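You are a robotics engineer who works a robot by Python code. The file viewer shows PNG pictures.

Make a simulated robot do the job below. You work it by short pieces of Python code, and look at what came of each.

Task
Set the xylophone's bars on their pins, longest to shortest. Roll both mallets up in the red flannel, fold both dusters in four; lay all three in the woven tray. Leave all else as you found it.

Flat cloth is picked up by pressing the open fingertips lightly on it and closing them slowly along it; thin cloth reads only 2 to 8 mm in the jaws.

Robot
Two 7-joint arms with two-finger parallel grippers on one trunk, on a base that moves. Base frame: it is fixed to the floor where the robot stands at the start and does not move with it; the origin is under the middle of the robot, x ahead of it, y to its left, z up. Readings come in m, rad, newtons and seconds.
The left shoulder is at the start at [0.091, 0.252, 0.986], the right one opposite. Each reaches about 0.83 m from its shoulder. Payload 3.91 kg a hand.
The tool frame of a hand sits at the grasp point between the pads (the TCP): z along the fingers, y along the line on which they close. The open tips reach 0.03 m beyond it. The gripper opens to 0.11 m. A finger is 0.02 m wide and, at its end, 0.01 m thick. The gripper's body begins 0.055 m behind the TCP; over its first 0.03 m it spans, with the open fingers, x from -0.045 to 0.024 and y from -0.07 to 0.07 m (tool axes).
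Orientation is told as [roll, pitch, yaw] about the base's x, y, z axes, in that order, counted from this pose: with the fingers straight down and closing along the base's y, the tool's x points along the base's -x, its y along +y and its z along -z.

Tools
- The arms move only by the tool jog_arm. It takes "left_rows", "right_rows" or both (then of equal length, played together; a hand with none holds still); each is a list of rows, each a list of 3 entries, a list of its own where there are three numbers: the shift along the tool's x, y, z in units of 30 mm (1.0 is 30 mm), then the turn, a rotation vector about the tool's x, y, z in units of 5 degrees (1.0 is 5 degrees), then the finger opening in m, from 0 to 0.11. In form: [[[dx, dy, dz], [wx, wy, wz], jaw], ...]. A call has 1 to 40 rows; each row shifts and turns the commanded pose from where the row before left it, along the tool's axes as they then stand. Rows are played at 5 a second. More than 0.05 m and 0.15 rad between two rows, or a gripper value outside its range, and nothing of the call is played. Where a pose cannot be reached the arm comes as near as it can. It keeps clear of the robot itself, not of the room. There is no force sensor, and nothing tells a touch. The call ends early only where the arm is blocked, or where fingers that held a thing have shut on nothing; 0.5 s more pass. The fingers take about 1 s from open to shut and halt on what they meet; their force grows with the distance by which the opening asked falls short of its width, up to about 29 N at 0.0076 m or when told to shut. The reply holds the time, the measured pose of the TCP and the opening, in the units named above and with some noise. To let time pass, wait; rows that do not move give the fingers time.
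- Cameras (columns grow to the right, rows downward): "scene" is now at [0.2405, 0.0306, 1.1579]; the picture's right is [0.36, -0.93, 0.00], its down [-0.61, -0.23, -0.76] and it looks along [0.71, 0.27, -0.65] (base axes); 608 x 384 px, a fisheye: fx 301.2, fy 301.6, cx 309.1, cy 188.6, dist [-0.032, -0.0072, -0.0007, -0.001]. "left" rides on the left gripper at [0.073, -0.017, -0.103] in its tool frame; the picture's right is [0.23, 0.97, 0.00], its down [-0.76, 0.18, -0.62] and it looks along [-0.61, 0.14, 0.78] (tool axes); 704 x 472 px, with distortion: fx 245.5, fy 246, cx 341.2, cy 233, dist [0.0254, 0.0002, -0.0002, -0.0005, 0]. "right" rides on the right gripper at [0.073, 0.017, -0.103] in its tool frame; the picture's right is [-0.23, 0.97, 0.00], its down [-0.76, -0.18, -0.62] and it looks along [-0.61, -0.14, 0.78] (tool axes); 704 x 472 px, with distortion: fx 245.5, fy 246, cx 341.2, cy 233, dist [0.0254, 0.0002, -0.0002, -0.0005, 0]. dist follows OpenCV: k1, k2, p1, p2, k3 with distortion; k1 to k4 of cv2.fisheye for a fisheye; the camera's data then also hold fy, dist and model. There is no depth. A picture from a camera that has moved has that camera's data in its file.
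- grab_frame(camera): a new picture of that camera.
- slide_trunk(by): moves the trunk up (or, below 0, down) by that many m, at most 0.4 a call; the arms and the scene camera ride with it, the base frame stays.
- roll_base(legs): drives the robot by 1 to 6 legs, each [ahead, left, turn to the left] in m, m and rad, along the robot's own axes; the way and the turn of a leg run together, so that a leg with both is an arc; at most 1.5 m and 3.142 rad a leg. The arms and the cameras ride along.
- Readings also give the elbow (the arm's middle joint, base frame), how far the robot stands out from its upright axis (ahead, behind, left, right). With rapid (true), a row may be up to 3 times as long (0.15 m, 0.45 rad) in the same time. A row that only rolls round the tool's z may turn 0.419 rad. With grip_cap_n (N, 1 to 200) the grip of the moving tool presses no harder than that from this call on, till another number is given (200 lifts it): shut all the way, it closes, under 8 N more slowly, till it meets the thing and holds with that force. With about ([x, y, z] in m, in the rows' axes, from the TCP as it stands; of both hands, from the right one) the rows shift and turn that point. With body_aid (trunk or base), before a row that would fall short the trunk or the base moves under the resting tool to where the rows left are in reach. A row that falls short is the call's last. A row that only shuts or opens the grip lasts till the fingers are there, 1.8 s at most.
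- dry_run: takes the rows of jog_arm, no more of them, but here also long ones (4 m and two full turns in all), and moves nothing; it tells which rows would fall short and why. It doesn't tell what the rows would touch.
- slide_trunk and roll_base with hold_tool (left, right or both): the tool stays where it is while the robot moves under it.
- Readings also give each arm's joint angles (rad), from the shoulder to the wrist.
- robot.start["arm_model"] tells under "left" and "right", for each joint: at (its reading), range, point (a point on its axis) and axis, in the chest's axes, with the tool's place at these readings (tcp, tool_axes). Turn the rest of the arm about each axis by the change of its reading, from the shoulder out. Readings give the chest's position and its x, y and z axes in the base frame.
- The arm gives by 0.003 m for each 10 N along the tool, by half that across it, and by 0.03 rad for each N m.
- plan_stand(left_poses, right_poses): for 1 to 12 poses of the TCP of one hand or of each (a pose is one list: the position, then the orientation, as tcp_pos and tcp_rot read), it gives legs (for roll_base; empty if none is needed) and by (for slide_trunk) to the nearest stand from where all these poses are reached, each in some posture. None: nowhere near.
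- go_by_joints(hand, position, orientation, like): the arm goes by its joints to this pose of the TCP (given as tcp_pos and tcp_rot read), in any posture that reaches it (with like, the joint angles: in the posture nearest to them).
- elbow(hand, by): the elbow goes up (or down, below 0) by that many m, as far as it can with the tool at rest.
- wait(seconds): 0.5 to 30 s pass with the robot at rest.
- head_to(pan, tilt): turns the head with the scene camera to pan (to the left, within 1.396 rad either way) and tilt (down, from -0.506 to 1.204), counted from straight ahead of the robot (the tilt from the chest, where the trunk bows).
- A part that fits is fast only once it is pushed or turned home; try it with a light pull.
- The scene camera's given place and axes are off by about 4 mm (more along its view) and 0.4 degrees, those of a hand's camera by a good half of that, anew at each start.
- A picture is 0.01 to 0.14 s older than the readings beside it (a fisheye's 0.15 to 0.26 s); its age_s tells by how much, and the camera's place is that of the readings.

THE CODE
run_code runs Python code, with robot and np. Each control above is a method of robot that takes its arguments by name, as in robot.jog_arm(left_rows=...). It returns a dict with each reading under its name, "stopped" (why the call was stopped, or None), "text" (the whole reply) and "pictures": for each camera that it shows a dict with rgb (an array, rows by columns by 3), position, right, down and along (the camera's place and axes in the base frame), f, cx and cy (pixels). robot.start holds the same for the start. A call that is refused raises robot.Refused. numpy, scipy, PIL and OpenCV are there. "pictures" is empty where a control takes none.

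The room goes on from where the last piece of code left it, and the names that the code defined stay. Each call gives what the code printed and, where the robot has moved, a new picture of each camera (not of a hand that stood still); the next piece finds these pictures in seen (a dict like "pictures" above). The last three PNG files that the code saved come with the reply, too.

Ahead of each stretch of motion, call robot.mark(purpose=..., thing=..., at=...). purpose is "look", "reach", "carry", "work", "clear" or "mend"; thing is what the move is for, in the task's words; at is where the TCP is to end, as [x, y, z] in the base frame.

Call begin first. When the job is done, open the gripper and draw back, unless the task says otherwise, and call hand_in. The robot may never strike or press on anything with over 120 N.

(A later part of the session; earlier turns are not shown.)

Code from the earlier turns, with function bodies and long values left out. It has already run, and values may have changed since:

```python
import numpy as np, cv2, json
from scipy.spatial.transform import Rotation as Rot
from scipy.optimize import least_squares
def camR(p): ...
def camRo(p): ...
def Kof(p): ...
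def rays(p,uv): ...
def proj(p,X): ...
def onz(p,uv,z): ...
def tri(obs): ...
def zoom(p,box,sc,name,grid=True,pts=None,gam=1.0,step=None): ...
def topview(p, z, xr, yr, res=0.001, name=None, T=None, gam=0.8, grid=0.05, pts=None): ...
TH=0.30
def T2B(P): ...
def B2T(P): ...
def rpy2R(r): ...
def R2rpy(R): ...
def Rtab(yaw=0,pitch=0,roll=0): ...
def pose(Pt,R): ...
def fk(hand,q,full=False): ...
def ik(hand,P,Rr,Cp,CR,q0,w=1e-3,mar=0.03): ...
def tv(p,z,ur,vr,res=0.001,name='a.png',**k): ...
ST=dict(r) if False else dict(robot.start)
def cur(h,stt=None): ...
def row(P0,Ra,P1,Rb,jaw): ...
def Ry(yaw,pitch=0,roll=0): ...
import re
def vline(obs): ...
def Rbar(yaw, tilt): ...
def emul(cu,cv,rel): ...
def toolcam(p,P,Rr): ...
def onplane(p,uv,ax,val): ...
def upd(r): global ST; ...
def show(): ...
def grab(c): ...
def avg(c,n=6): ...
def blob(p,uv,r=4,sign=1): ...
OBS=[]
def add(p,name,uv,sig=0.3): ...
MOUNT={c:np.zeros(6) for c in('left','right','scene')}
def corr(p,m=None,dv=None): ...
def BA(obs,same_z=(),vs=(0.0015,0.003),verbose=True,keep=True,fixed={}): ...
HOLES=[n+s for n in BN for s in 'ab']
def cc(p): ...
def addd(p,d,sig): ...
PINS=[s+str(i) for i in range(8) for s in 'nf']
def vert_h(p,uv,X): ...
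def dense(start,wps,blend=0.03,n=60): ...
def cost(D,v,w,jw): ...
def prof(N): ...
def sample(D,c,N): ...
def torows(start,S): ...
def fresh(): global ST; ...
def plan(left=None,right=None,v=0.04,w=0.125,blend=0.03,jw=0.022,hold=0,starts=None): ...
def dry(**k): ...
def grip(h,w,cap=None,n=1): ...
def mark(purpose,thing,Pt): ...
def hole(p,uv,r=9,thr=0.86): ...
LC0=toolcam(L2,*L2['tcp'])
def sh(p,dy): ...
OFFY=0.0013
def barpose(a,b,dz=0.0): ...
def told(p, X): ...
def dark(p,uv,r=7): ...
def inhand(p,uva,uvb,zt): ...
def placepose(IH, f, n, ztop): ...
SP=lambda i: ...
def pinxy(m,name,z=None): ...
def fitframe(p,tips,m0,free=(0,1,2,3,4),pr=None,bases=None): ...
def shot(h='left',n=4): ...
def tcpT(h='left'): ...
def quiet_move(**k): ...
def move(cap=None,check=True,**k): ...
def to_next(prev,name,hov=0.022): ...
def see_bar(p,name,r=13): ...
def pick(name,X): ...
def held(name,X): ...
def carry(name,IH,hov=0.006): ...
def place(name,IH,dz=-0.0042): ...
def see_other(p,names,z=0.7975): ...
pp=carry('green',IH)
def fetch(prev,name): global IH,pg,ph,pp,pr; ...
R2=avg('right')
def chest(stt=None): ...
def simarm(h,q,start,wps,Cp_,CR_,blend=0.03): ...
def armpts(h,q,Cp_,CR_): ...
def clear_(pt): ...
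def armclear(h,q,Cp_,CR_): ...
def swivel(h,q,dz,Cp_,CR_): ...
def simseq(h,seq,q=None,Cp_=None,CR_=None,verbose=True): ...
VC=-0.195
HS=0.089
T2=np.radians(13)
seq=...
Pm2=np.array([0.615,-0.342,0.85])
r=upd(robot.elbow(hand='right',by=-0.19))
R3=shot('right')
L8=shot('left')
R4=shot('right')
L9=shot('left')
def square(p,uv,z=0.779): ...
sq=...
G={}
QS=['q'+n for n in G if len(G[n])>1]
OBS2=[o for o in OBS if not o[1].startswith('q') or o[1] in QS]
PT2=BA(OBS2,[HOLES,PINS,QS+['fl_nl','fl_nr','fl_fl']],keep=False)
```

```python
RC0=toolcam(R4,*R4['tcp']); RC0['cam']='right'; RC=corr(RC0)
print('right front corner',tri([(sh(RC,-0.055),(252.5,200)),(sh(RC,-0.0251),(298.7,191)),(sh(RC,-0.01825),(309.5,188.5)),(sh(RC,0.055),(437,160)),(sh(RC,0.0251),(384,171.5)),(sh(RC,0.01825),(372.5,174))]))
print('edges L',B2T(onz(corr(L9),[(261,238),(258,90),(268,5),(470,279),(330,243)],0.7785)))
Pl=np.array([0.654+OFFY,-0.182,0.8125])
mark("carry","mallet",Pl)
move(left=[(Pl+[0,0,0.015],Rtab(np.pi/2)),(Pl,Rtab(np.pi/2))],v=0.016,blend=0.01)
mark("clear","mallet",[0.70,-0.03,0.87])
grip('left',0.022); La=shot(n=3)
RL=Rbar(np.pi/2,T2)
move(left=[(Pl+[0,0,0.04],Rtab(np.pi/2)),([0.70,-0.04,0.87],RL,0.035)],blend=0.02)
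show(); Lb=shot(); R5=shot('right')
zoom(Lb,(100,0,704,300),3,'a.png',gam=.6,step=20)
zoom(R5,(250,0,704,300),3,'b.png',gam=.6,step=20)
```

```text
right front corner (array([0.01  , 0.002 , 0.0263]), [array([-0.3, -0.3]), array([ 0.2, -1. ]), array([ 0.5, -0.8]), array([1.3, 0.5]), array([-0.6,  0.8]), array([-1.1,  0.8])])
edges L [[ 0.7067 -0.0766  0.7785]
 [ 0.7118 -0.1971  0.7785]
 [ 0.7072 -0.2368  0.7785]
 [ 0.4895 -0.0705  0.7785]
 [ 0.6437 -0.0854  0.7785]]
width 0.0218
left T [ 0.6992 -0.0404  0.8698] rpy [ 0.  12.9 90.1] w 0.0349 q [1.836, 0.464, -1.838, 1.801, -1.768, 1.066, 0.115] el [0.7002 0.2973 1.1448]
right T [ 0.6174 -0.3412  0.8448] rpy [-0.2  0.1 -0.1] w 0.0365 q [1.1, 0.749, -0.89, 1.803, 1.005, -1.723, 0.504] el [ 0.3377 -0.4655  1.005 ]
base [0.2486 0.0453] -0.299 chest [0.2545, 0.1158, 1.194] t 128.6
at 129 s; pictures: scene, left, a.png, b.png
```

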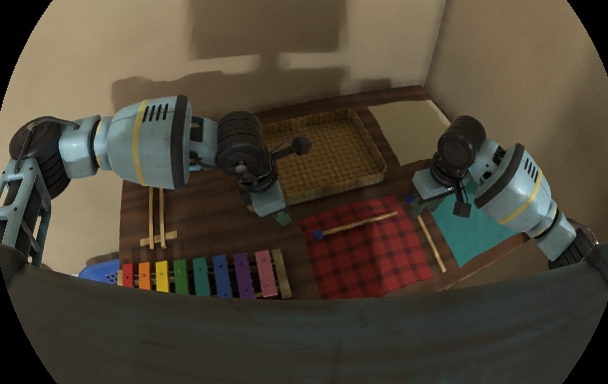

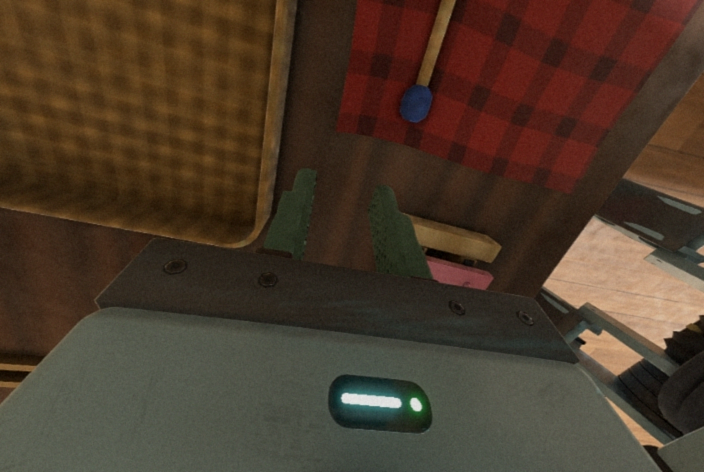

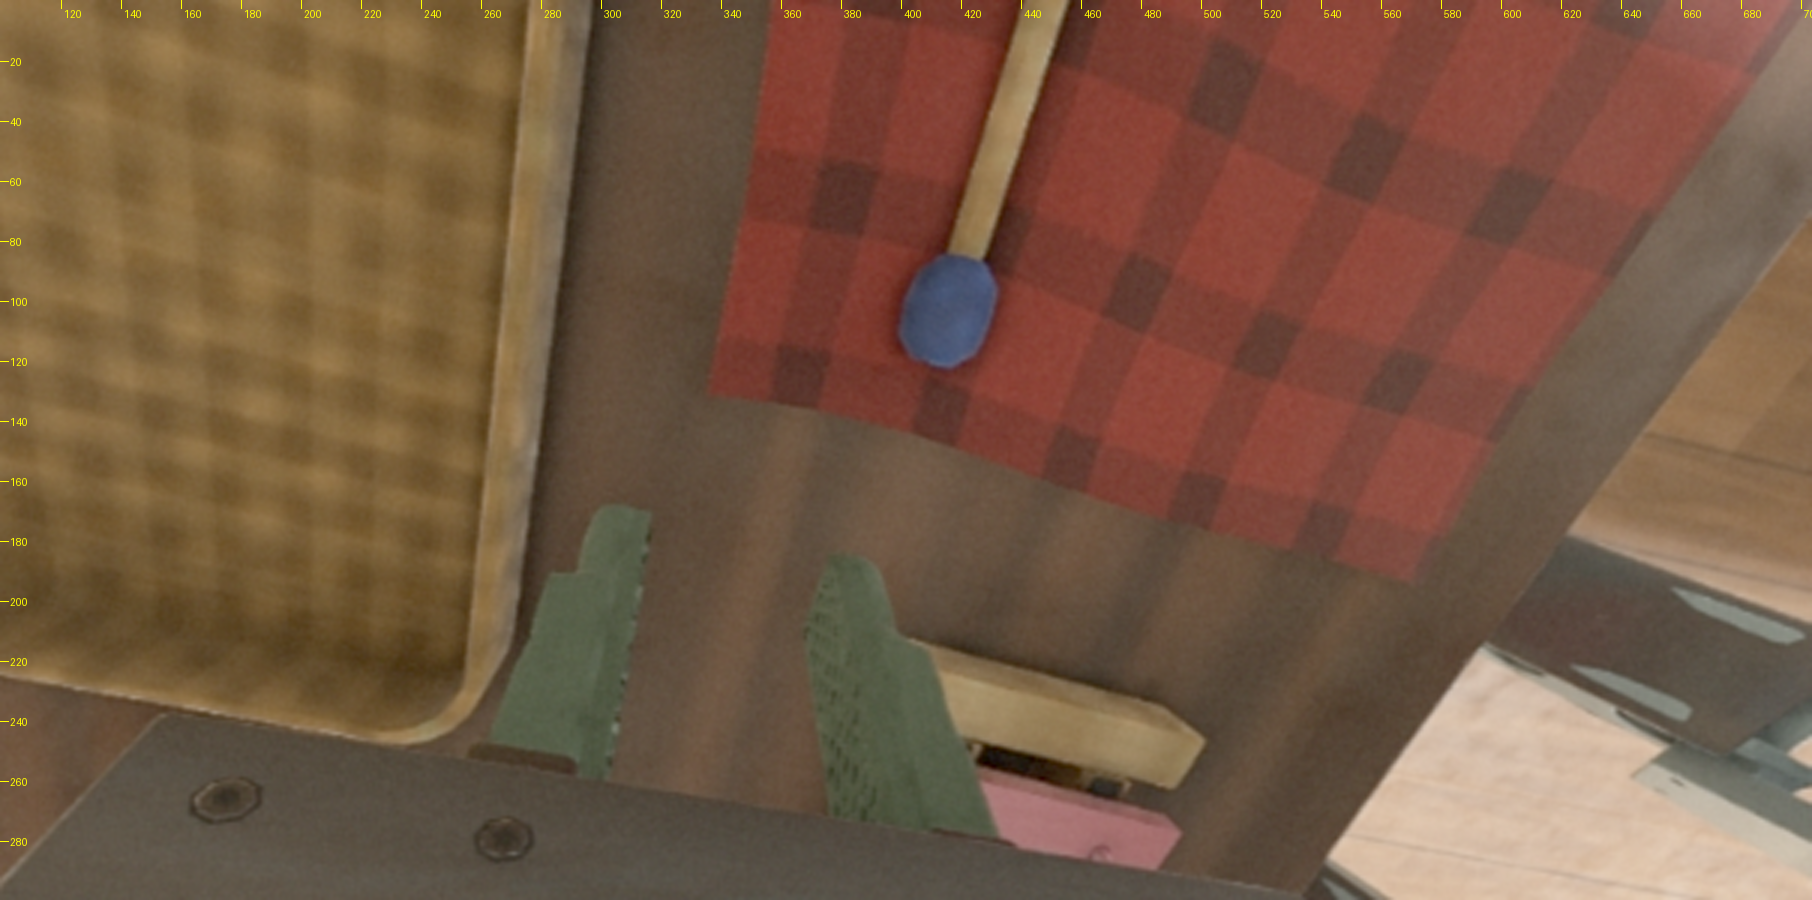

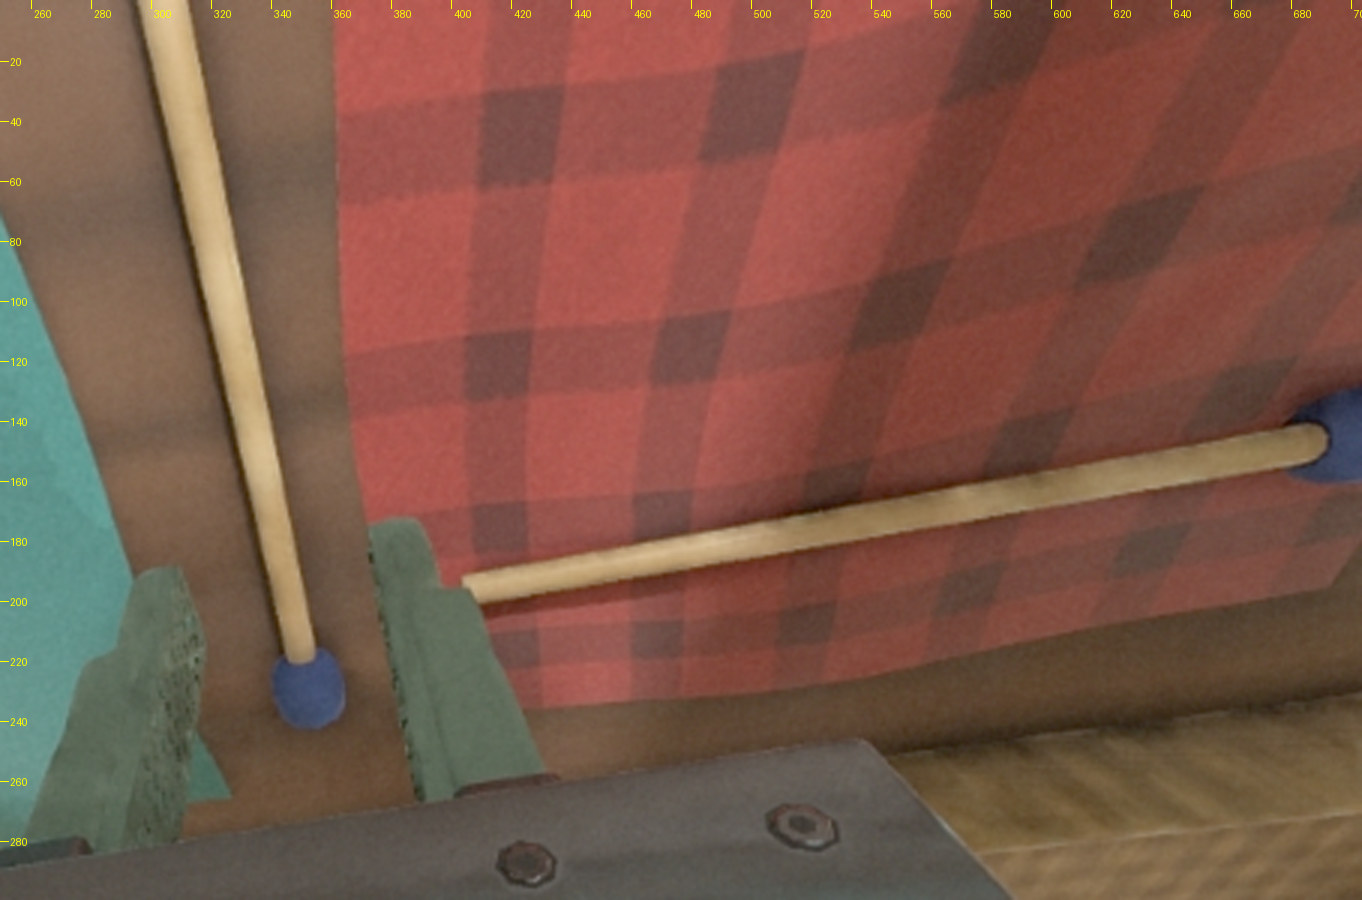

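```python
zoom(R2,(225,150,475,250),7,'a.png',gam=.6,step=10)
zoom(R4,(280,160,410,240),12,'b.png',gam=.6,step=10)
zoom(R3,(270,160,420,240),11,'c.png',gam=.6,step=10)
```

```text
at 129 s; pictures: a.png, b.png, c.png
```

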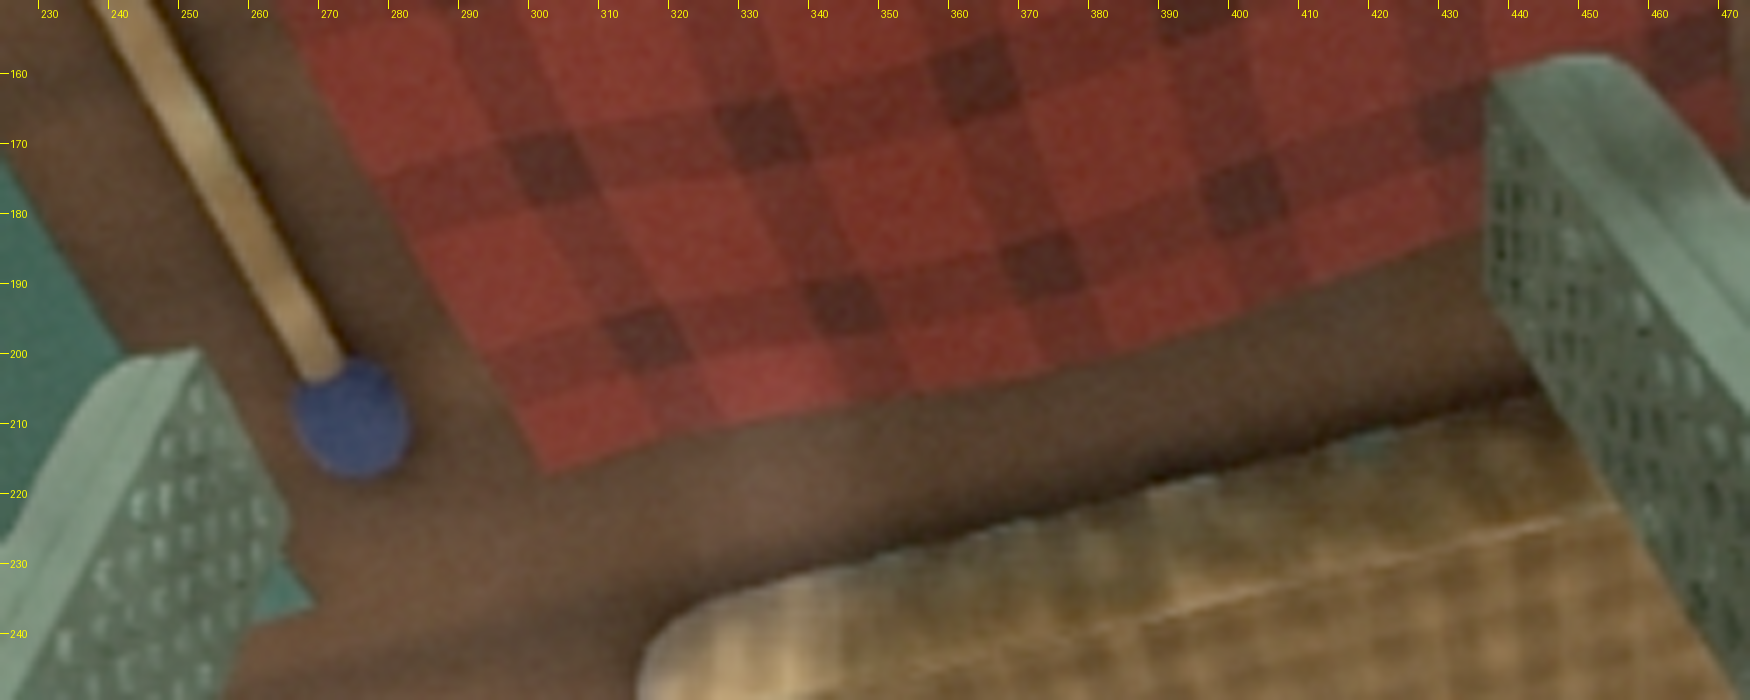

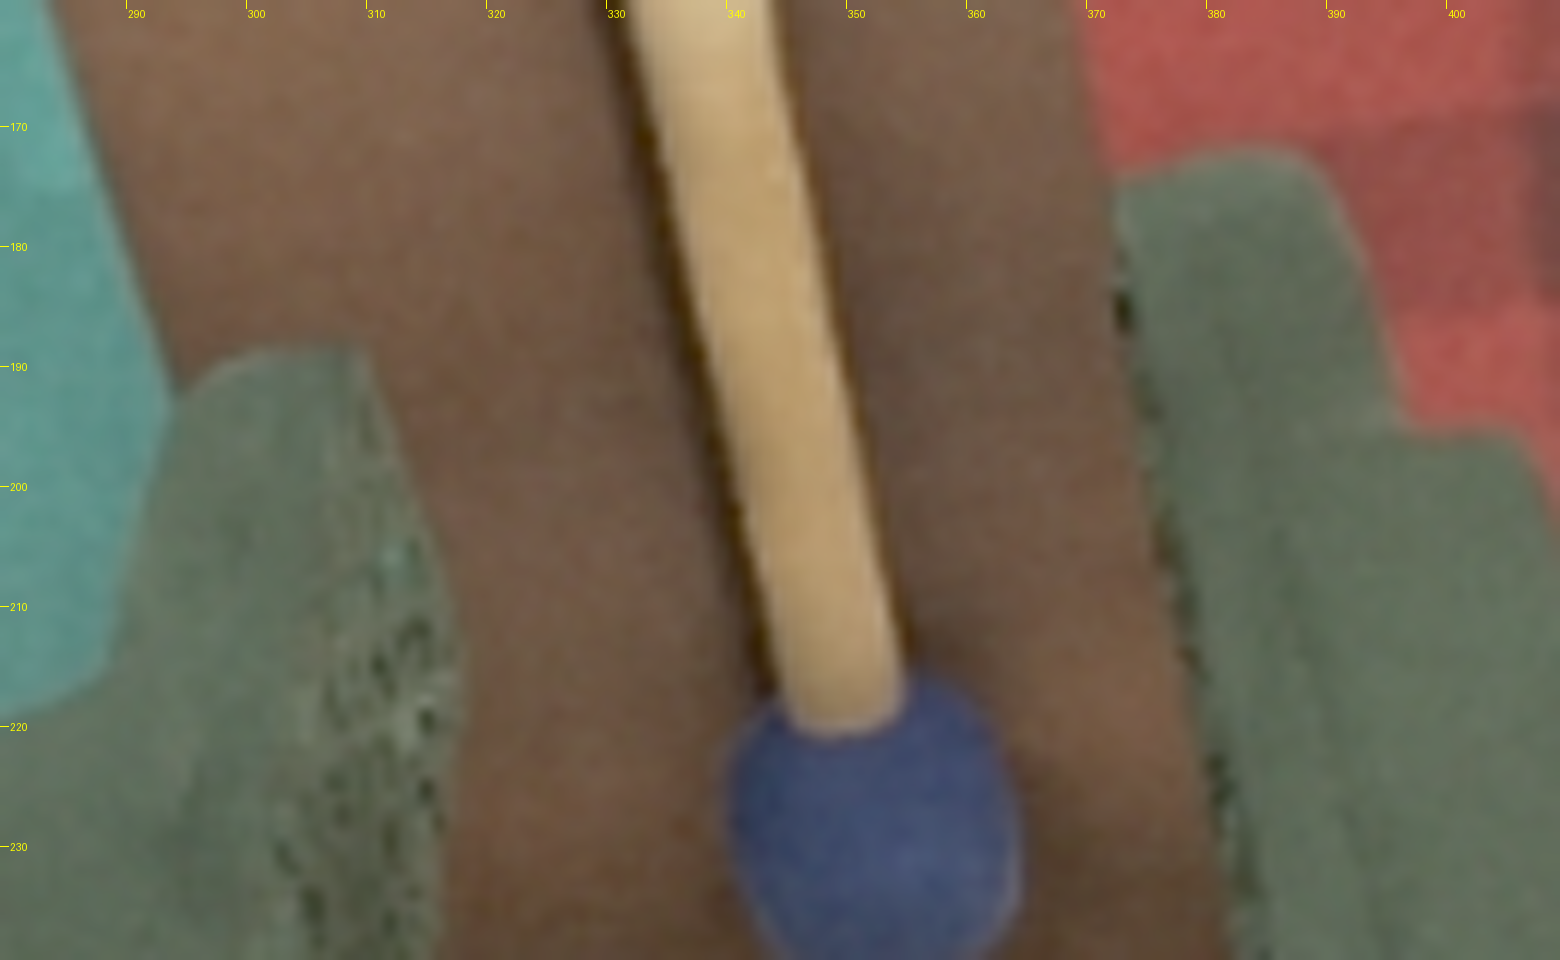

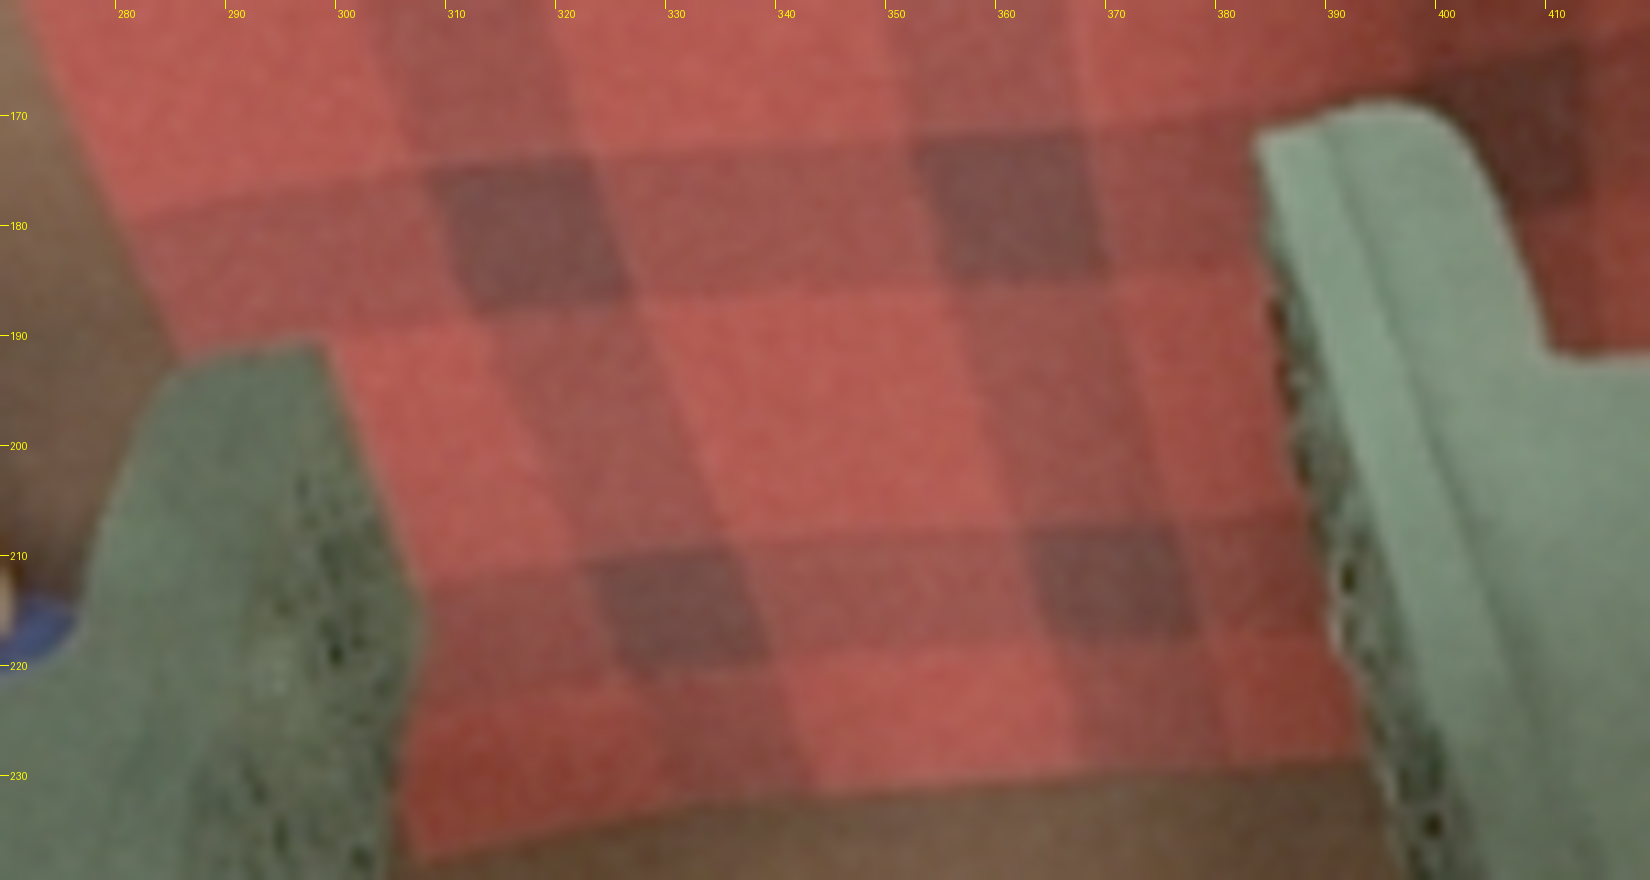

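```python
FX,FZ=0.0093,0.0298
FING={'left':(LC0,[((FX,-0.055),(249.6,156)),((FX,-0.0181),(316.3,170)),((FX,0.055),(434,196)),((FX,0.0181),(376.7,184)),((-FX,-0.055),(249.8,186)),((-FX,0.055),(421,220.3)),((-FX,0.0181),(368.5,210))]),
 'right':(RC0,[((FX,-0.055),(252.7,199.3)),((-FX,-0.055),(266,223.7)),((FX,0.055),(436.7,160.5)),((-FX,0.055),(436.7,190.5)),((FX,-0.01825),(309.6,188.2)),((-FX,-0.01825),(318.2,214)),((FX,0.01825),(372.3,174.6)),((FX,-0.0251),(298.8,190.5)),((-FX,-0.0251),(308.3,216)),((FX,0.0251),(383.6,171.5))])}
def BA2(obs,same_z=(),vs=(0.002,0.003),verbose=True):
    views=[]
    for o in obs:
        if not any(o[0] is v for v in views): views.append(o[0])
    names=sorted({o[1] for o in obs}); X0=[]
    for n in names:
        oo=[(corr(o[0]),o[2]) for o in obs if o[1]==n]
        X0.append(tri(oo)[0] if len(oo)>1 else onz(oo[0][0],oo[0][1],0.78)[0])
    cams=['left','right','scene']; nv=len(views)
    per=[[(names.index(o[1]),o[2],o[3]) for o in obs if o[0] is v] for v in views]
    per=[(np.array([a[0] for a in pp]),np.array([a[1] for a in pp]),np.array([a[2] for a in pp])) for pp in per]
    grp=[[names.index(n) for n in g if n in names] for g in same_z]
    def f(x):
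        M=x[:18].reshape(3,6);D=x[18:18+6*nv].reshape(nv,6);X=x[18+6*nv:].reshape(-1,3);res=[]
        for i,v in enumerate(views):
            ix,uv,sg=per[i]; e=proj(corr(v,M[cams.index(v['cam'])],D[i]),X[ix])-uv; res.append((e/sg[:,None]).ravel())
            k=1.5 if v['cam']=='right' else 1; res+=[D[i,:3]/vs[0]/k,D[i,3:]/vs[1]/k]
        for j,k in enumerate((0.6,0.6,1)): res+=[M[j,:3]/(0.004*k),M[j,3:]/(0.007*k)]
        for j,c in enumerate(cams[:2]):
            c0,ob=FING[c]; res.append(((proj(corr(c0,M[j]),[(a[0],a[1],FZ) for a,_ in ob])-np.array([b for _,b in ob]))/0.3).ravel())
        for g in grp:
            if g: res.append((X[g,2]-X[g,2].mean())/0.0003)
        return np.concatenate(res)
    x0=np.r_[np.concatenate([MOUNT[c] for c in cams]),np.zeros(6*nv),np.ravel(X0)]
    x=least_squares(f,x0,x_scale=1e-3,loss='soft_l1',f_scale=2,max_nfev=15).x
    for j,c in enumerate(cams): MOUNT[c]=x[6*j:6*j+6]; print(c,x[6*j:6*j+3]*1000,np.degrees(x[6*j+3:6*j+6]))
    D=x[18:18+6*nv].reshape(nv,6)
    for i,v in enumerate(views): v['dv']=D[i]; print('  ',v['cam'],B2T(v['position']).round(2),(B2T(D[i,:3])*1000).round(1),np.degrees(B2T(D[i,3:])).round(2))
    for c in cams[:2]:
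        c0,ob=FING[c]; print(c,(proj(corr(c0),[(a[0],a[1],FZ) for a,_ in ob])-np.array([b for _,b in ob])).round(1).ravel())
    return dict(zip(names,x[18+6*nv:].reshape(-1,3)))
PT2=BA2(OBS2,[HOLES,PINS,QS+['fl_nl','fl_nr','fl_fl']]); OFFY=0.0
print('cloth z',np.mean([PT2[n][2] for n in QS]))
Cp2,CR2=chest(); bx,by,bh=ST['robot x, y, heading']
def chest_at(cu,cv,rel):
    Rb=Rot.from_euler('z',TH+rel-bh).as_matrix(); return T2B([cu,cv,0])+Rb@(Cp2-np.array([bx,by,0])),Rb@CR2
def worst(h,Pt,Rr,Cp_,CR_,q0):
    q,e,_=ik(h,T2B(Pt),Rr,Cp_,CR_,q0,w=1e-4); out=[]
    q=swivel(h,q,0.15,Cp_,CR_)
    for _ in range(6): out.append(armclear(h,q,Cp_,CR_)); q=swivel(h,q,-0.04,Cp_,CR_)
    return round(min(out),3),round(e,3)
for stand in [(0.249,0.045,-0.3),(0.249,0.11,-0.3),(0.22,0.12,-0.3),(0.22,0.13,-0.45),(0.28,0.08,-0.3),(0.2,0.15,-0.6)]:
    C=chest_at(*stand); leg=Rot.from_euler('z',-stand[2]).apply([0.497-stand[0],0.304-stand[1],0])[:2]
    print(stand,'leg',leg.round(3),[worst('right',p,r_,*C,ST['right_joint angles']) for p,r_ in (seq[1],seq[4],seq[5],seq[7])],[round(ik('left',T2B([u,VC+HS,0.81]),RL,*C,ST['left_joint angles'])[1],3) for u in(0.5,0.75)])
```

```text
left [-1.6447  1.111   0.8758] [-0.1303  0.0211  0.0569]
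right [-1.7269 -1.4356  1.2518] [-0.2653  0.2621 -0.1715]
scene [ 0.8199  7.0419 -2.3697] [-0.2528  0.5688  0.3901]
   left [0.7  0.3  1.13] [ 0.5  0.9 -0.7] [ 0.1  -0.04  0.06]
   scene [0.47 0.03 1.15] [ 0.1  0.2 -1.1] [-0.06 -0.03  0.03]
   left [0.45 0.26 1.13] [0.7 0.9 1.1] [ 0.07 -0.05  0.04]
   scene [ 0.24 -0.04  1.16] [-1.2 -0.1 -0.1] [ 0.02 -0.   -0.02]
   right [ 0.53 -0.02  1.04] [-1.7  2.2  1.5] [ 0.01 -0.03  0.07]
   right [ 0.29 -0.07  1.04] [-0.7  0.3  1.8] [-0.03 -0.04  0.13]
   scene [ 0.21 -0.01  1.13] [-0.1 -0.5  0.5] [ 0.05  0.   -0.08]
   left [0.85 0.22 0.97] [ 0.2  0.4 -0.6] [-0.01 -0.01  0.  ]
   left [0.85 0.22 0.94] [-0.1 -0.  -0.2] [ 0.   -0.09  0.01]
   left [0.59 0.3  0.99] [ 0.8  0.2 -1.5] [-0.01 -0.04 -0.04]
   right [ 0.54 -0.24  0.98] [2.6 2.1 4.3] [-0.02 -0.16  0.16]
   right [ 0.54 -0.32  0.95] [3.  0.5 4.9] [ 0.08 -0.09  0.03]
   left [ 0.67 -0.24  0.95] [ 1.2 -3.  -1.2] [-0.04  0.01 -0.04]
   right [ 0.53 -0.2   1.07] [-3.3  2.4  3. ] [ 0.05 -0.   -0.07]
   left [ 0.7  -0.09  0.99] [ 1.9 -1.9 -1.2] [-0.03 -0.04  0.02]
   left [0.58 0.   0.98] [-0.4 -0.3 -0.8] [ 0.01 -0.03 -0.07]
left [ 0.1  0.1  0.1  0.7  0.2  0.1  0.  -0.2 -0.1 -0.   0.2 -0.1 -1.  -0.4]
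right [-0.2  0.5 -0.9 -0.1  0.6  0.5 -0.  -0.2  0.4 -0.3  0.6 -0.8 -1.3  0.5  0.2 -0.3  0.3 -0.8 -0.7  1.1]
cloth z 0.7742672108910952
(0.249, 0.045, -0.3) leg [0.16  0.321] [(np.float64(-0.004), np.float64(0.0)), (np.float64(0.001), np.float64(0.0)), (np.float64(-0.057), np.float64(0.0)), (np.float64(0.123), np.float64(0.0))] [np.float64(0.0), np.float64(0.0)]
(0.249, 0.11, -0.3) leg [0.18  0.259] [(np.float64(0.03), np.float64(0.0)), (np.float64(0.032), np.float64(0.0)), (np.float64(-0.003), np.float64(0.0)), (np.float64(0.153), np.float64(0.0))] [np.float64(0.0), np.float64(0.0)]
(0.22, 0.12, -0.3) leg [0.21  0.258] [(np.float64(0.047), np.float64(0.0)), (np.float64(0.047), np.float64(0.0)), (np.float64(0.011), np.float64(0.0)), (np.float64(0.181), np.float64(0.0))] [np.float64(0.0), np.float64(0.0)]
(0.22, 0.13, -0.45) leg [0.174 0.277] [(np.float64(0.078), np.float64(0.0)), (np.float64(0.077), np.float64(0.0)), (np.float64(0.036), np.float64(0.0)), (np.float64(0.268), np.float64(0.004))] [np.float64(0.0), np.float64(0.0)]
(0.28, 0.08, -0.3) leg [0.141 0.278] [(np.float64(0.005), np.float64(0.0)), (np.float64(0.009), np.float64(0.0)), (np.float64(-0.034), np.float64(0.0)), (np.float64(0.126), np.float64(0.0))] [np.float64(0.0), np.float64(0.0)]
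(0.2, 0.15, -0.6) leg [0.158 0.295] [(np.float64(0.15), np.float64(0.0)), (np.float64(0.144), np.float64(0.0)), (np.float64(0.083), np.float64(0.0)), (np.float64(0.288), np.float64(0.063))] [np.float64(0.0), np.float64(0.0)]
at 129 s; pictures: none, as the robot has not moved
```

```python
res=[]
for n,uv in sq['L9'][1].items():
    u1,c1=square(L9,uv); X=T2B(c1)
    u2=proj(corr(La),X)[0]
    if 20<u2[0]<680 and 18<u2[1]<250 and not(295<u2[0]<400):
        u2,_=square(La,u2); X,e=tri([(corr(L9),u1),(corr(La),u2)]); res.append(X[2]); print(n,B2T(X),e)
print(np.median(res), La['tcp'][0], L9['tcp'][0])
res=[]
for n,uv in sq['L9'][1].items():
    u1,c1=square(L9,uv); u2=proj(corr(Lb),T2B(c1))[0]
    if 20<u2[0]<680 and 15<u2[1]<200:
        u2,_=square(Lb,u2); X,e=tri([(corr(L9),u1),(corr(Lb),u2)]); res.append(X[2])
print('L9-Lb',np.round(res,4))
res=[]
for n,uv in sq['R4'][1].items():
    if n in sq['R3'][1]:
        X,e=tri([(corr(R4),square(R4,uv)[0]),(corr(R3),square(R3,sq['R3'][1][n])[0])]); res.append(X[2])
print('R3-R4',np.round(res,4))
zoom(La,(150,0,604,300),3,'a.png',gam=.6,step=20)
```

```text
43 [ 0.6902 -0.2019  0.7765] [array([0., 0.]), array([-0., -0.])]
42 [ 0.6891 -0.1632  0.7769] [array([-1.3, -0.3]), array([1.5, 0.3])]
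41 [ 0.685  -0.1269  0.7809] [array([0.6, 0.1]), array([-0.7, -0. ])]
24 [ 0.6082 -0.2425  0.7771] [array([-0.1,  0.1]), array([ 0.2, -0.1])]
23 [ 0.6097 -0.2022  0.7772] [array([-0.1,  0. ]), array([ 0.1, -0. ])]
22 [ 0.6105 -0.164   0.7832] [array([-1.2,  0.1]), array([ 1.3, -0.1])]
14 [ 0.5685 -0.2376  0.7772] [array([-0.2,  0.1]), array([ 0.2, -0.1])]
13 [ 0.569  -0.1973  0.7774] [array([-0.1,  0.1]), array([ 0.2, -0. ])]
12 [ 0.5678 -0.1573  0.7771] [array([-0.1,  0. ]), array([ 0.1, -0. ])]
04 [ 0.5286 -0.2344  0.7775] [array([-0.3,  0.2]), array([ 0.3, -0.1])]
03 [ 0.5283 -0.1952  0.7776] [array([-0.1,  0. ]), array([ 0.1, -0. ])]
0.7771803277641147 [0.6804 0.0195 0.812 ] [0.6706 0.0357 0.8501]
L9-Lb [0.7758 0.7771 0.7771 0.777  0.7776 0.7774]
R3-R4 [0.7733 0.7732 0.7731 0.7728 0.7726 0.7727 0.7719 0.772  0.7717 0.7709]
at 129 s; pictures: a.png
```

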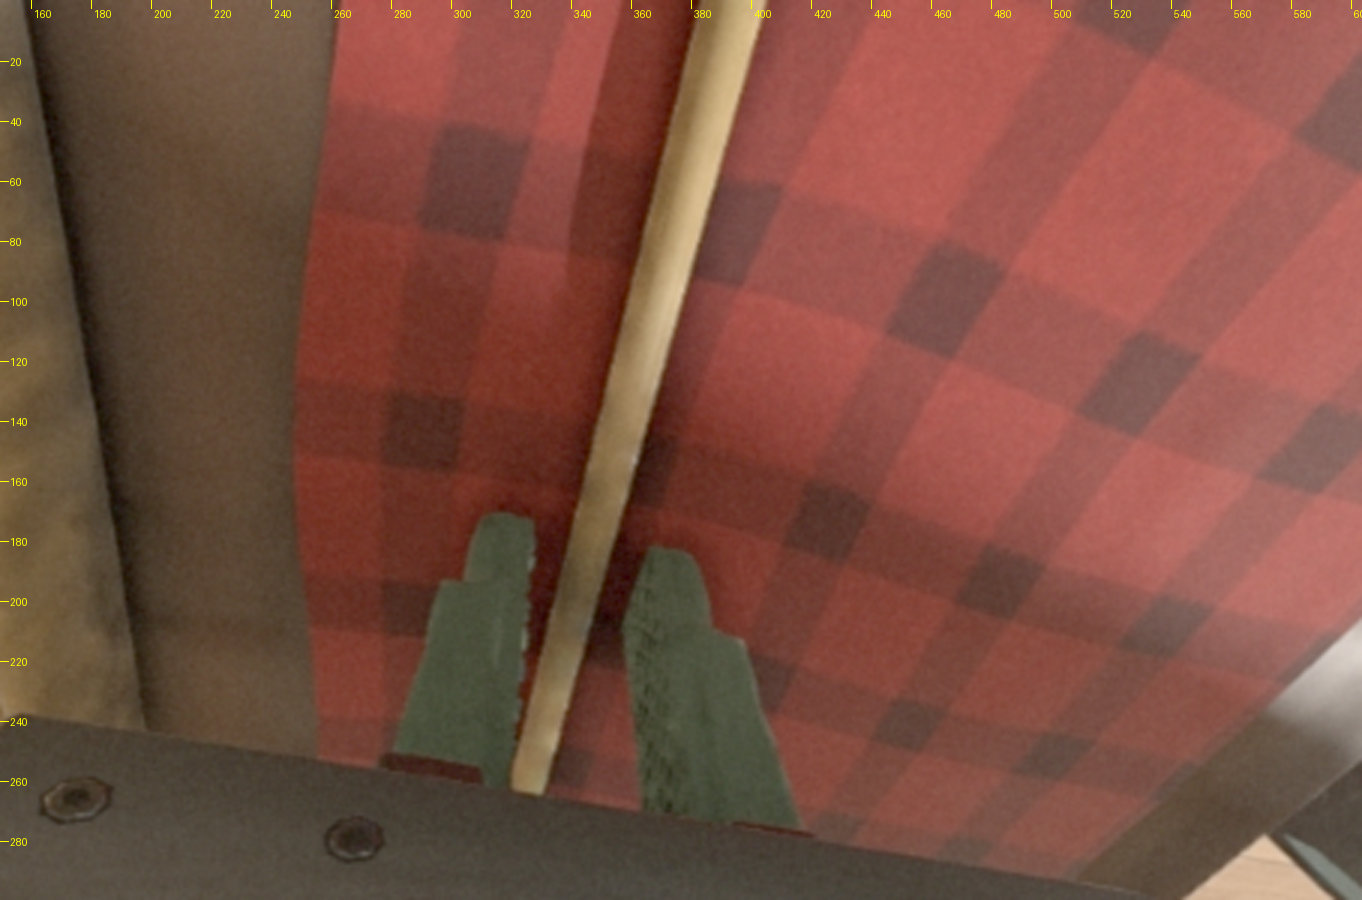

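```python
ZL=0.7772
PL={}
for n,uv in sq['L9'][1].items(): PL[n]=square(L9,uv,ZL)[1]
def pnp(p,pts,uvs,rs=0.004):
    f=lambda d:np.r_[((proj(corr(p,None,d),T2B(pts))-uvs)/0.3).ravel(),d[3:]/rs,d[:3]/0.01]
    so=least_squares(f,np.zeros(6),x_scale=1e-3,loss='soft_l1'); d=so.x
    print('dv',(B2T(d[:3])*1000).round(1),np.degrees(B2T(d[3:])).round(2),'rms',np.sqrt((so.fun[:-6]**2).mean()).round(2)*0.3); return d
for nm in('R3','R4'):
    p,d=sq[nm]; ns=[n for n in d if n in PL and n!='41' and n!='22']; pnp(p,np.array([PL[n] for n in ns]),np.array([square(p,d[n],0.773)[0] for n in ns]))
bx,by,bh=ST['robot x, y, heading']
for dy in (0.62,0.66,0.70,0.74):
    r=robot.plan_stand(left_poses=[[bx+0.05,by+0.252+dy,1.0,0,0,1.57],[bx+0.6,by+0.33,0.95,0,0,1.57]],right_poses=[[bx+0.6,by-0.17,0.95,0,0,0]]); print(dy,r['legs'],r['by'])
```

```text
dv [2.  5.1 4.5] [-0.05 -0.34  0.36] rms 0.18
dv [3.3 4.5 5.6] [ 0.05 -0.11  0.16] rms 0.22799999999999998
0.62 [[-0.075, 0.075, 0.0]] -0.1
0.66 [[-0.075, 0.075, 0.0]] -0.1
0.7 None None
0.74 None None
at 129 s; pictures: scene
```

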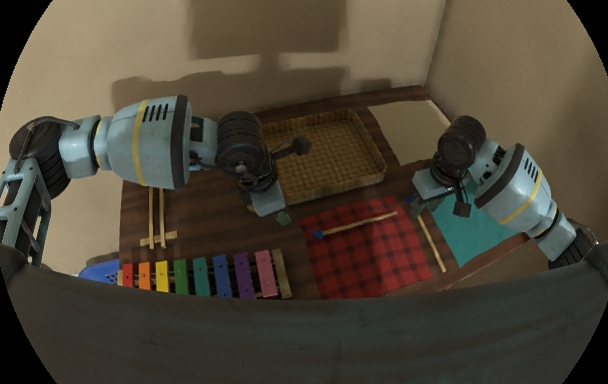

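```python
def baseT():
    x,y,hd=ST['robot x, y, heading']; c=B2T([x,y,0]); return c[0],c[1],hd-TH
def go_base(cu,cv,rel,hold=None):
    u0,v0,r0=baseT(); dth=rel-r0; d=Rot.from_euler('z',-(r0+dth/2)).apply([cu-u0,cv-v0,0])[:2]
    if abs(dth)>1e-3: d=d*(dth/2)/np.sin(dth/2)
    k=dict(legs=[[float(d[0]),float(d[1]),float(dth)]])
    if hold: k['hold_tool']=hold
    r=upd(robot.roll_base(**k)); print(k,[l for l in r['text'].split('\n') if not re.match(r'(time|left_|right_|trunk|robot x|chest|head)',l)]); return r
mark("reach","mallet",[0.618,-0.342,0.80])
go_base(0.212,0.112,-0.40,'both'); show()
print(armclear('right',ST['right_joint angles'],*chest()))
R6=shot('right'); L10=shot('left')
zoom(R6,(200,0,704,300),3,'a.png',gam=.6,step=20)
```

```text
{'legs': [[-0.0572441497079846, 0.05019954215623323, -0.10100000000000003]], 'hold_tool': 'both'} ['stands out: [0.61, 0.28, 0.43, 0.5]']
left T [ 0.6983 -0.0391  0.8703] rpy [ 0.2 12.8 90.4] w 0.0349 q [1.822, 0.407, -1.798, 1.599, -1.705, 1.077, 0.063] el [0.6838 0.2995 1.1412]
right T [ 0.617  -0.34    0.8448] rpy [ 0.1 -0.1 -0. ] w 0.0365 q [1.26, 0.585, -0.922, 1.422, 0.986, -1.681, 0.216] el [ 0.3119 -0.3822  1.017 ]
base [0.2086 0.1098] -0.399 chest [0.1981, 0.1667, 1.194] t 131.1
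0.08845877263704155
at 131 s; pictures: scene, a.png
```

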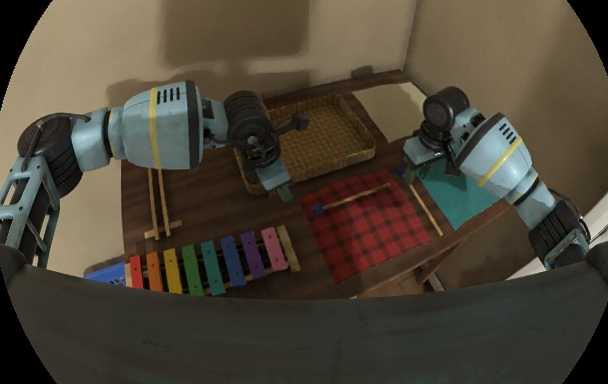

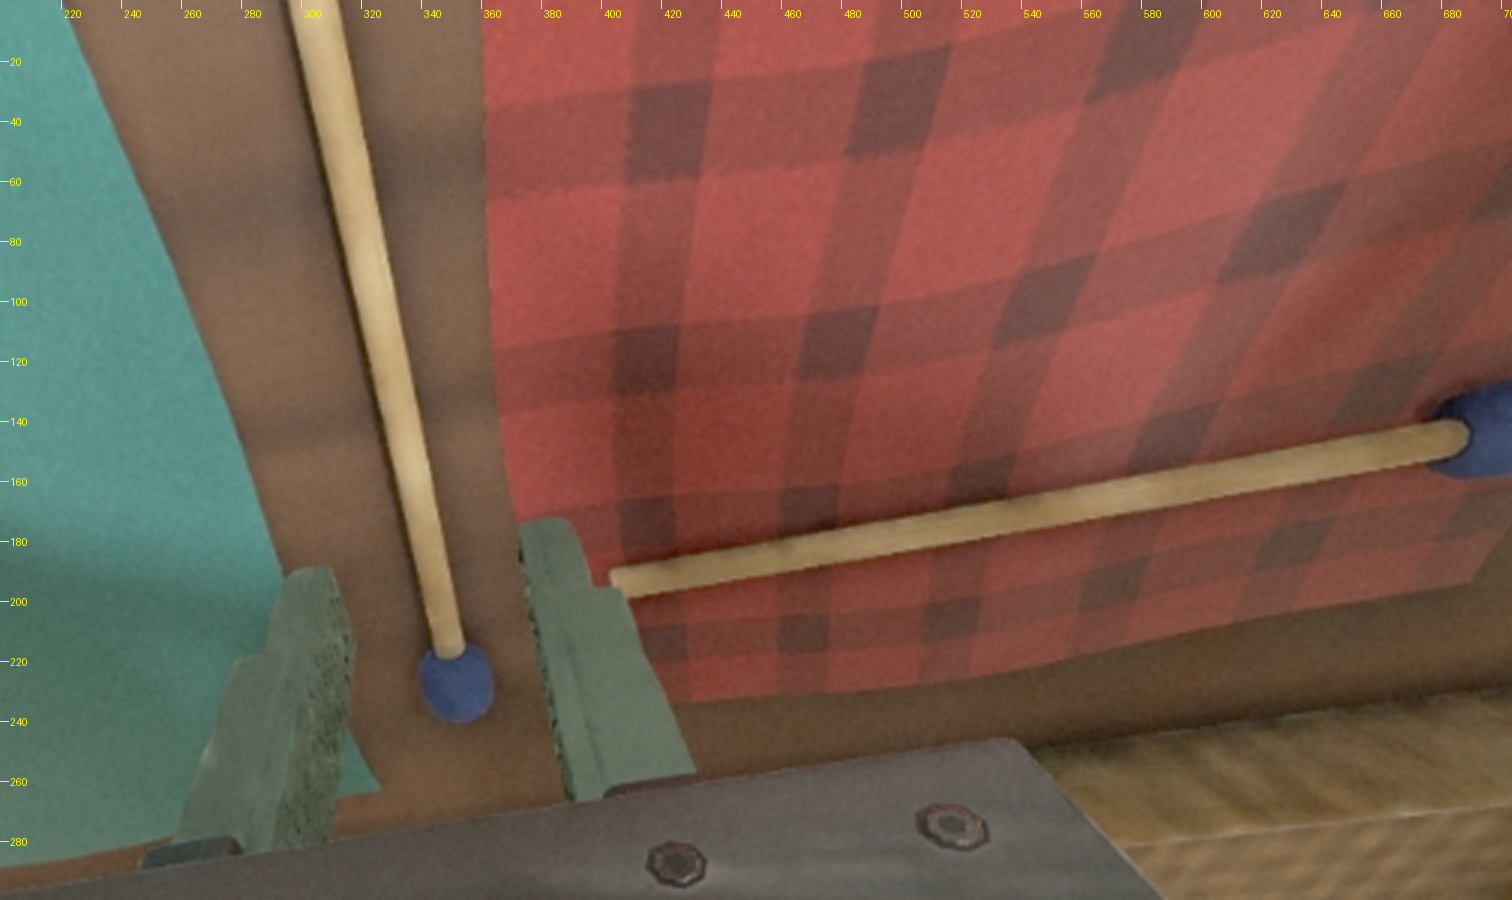

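```python
d=sq['R4'][1]; ns=[n for n in d if n in PL and n!='22' and n[0]!='3']
dv=pnp(R6,np.array([PL[n] for n in ns]),np.array([square(R6,d[n],0.773)[0] for n in ns]))
ZR=ZL-B2T(dv[:3])[2]; print('ZR',ZR)
q=corr(R6); hd=B2T(onz(q,[(351.8,227.3)],ZR+0.010))[0]; s1=B2T(onz(q,[(337.5,160)],ZR+0.008))[0]; s2=B2T(onz(q,[(304,2)],ZR+0.005))[0]; print(hd,s1,s2)
m1=B2T(onz(q,[(403,193.5)],ZR+0.0045))[0]; m1b=B2T(onz(q,[(683,145)],ZR+0.010))[0]; print('mallet1 as the right sees it',m1,m1b)
yawm=np.arctan2(hd[1]-s2[1],hd[0]-s2[0]); ug=hd[0]-0.073
Pm=np.array([ug,np.interp(ug,[s2[0],s1[0],hd[0]],[s2[1],s1[1],hd[1]]),ZR+0.0015+0.0298]); print(Pm,np.degrees(yawm))
mark("reach","mallet",Pm)
move(right=[(Pm+[0,0,0.015],Rtab(yawm),0.024),(Pm,Rtab(yawm),0.024)],v=0.016,blend=0.008)
grip('right',0.0,cap=15); show()
Pl2=np.array([(m1[0]+m1b[0])/2-0.0235,m1[1]+0.0835,Pm[2]+0.0015]); print(Pl2)
mark("carry","mallet",Pl2)
move(right=[(Pm+[0,0,0.05],Rtab(yawm)),(Pl2+[-0.005,0,0.05],Rtab(-np.pi/2)),(Pl2+[0,0,0.025],Rtab(-np.pi/2))],blend=[0.025,0.015])
show(); R7=shot('right'); L11=shot('left')
zoom(R7,(100,0,604,300),3.4,'a.png',gam=.6,step=20)
_=tv(corr(L11),ZL,(0.47,0.76),(-0.33,-0.04),0.0003,'b.png',grid=0.02,gam=.6)
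```

```text
dv [4.6 3.4 6.5] [ 0.04 -0.1   0.12] rms 0.21
ZR 0.7707039808542696
[ 0.668  -0.3437  0.7807] [ 0.609  -0.3421  0.7787] [ 0.5279 -0.34    0.7757]
mallet1 as the right sees it [ 0.6484 -0.2986  0.7752] [ 0.6506 -0.1217  0.7807]
[ 0.595  -0.3418  0.802 ] -1.5236287106455886
width 0.007
left T [ 0.6983 -0.0389  0.8703] rpy [ 0.2 12.8 90.4] w 0.0349 q [1.822, 0.407, -1.798, 1.599, -1.705, 1.077, 0.063] el [0.6841 0.2992 1.1412]
right T [ 0.5956 -0.3412  0.8034] rpy [ 0.2 -0.1 -1.6] w 0.007 q [1.168, 0.616, -0.923, 1.443, 0.955, -1.604, 0.236] el [ 0.2898 -0.3827  0.9999]
base [0.2086 0.1099] -0.399 chest [0.1979, 0.1669, 1.194] t 133.9
[ 0.626  -0.2151  0.8035]
left T [ 0.6986 -0.0392  0.8703] rpy [ 0.2 12.8 90.4] w 0.0349 q [1.822, 0.407, -1.798, 1.599, -1.705, 1.077, 0.063] el [0.6841 0.2992 1.1412]
right T [ 0.6253 -0.2157  0.8259] rpy [ -0.2  -0.3 -90. ] w 0.007 q [1.129, 0.344, -0.862, 1.527, 0.771, -1.808, 1.97] el [ 0.3383 -0.314   0.966 ]
base [0.2086 0.1099] -0.399 chest [0.1985, 0.1666, 1.1937] t 137.6
at 138 s; pictures: scene, right, a.png, b.png
```

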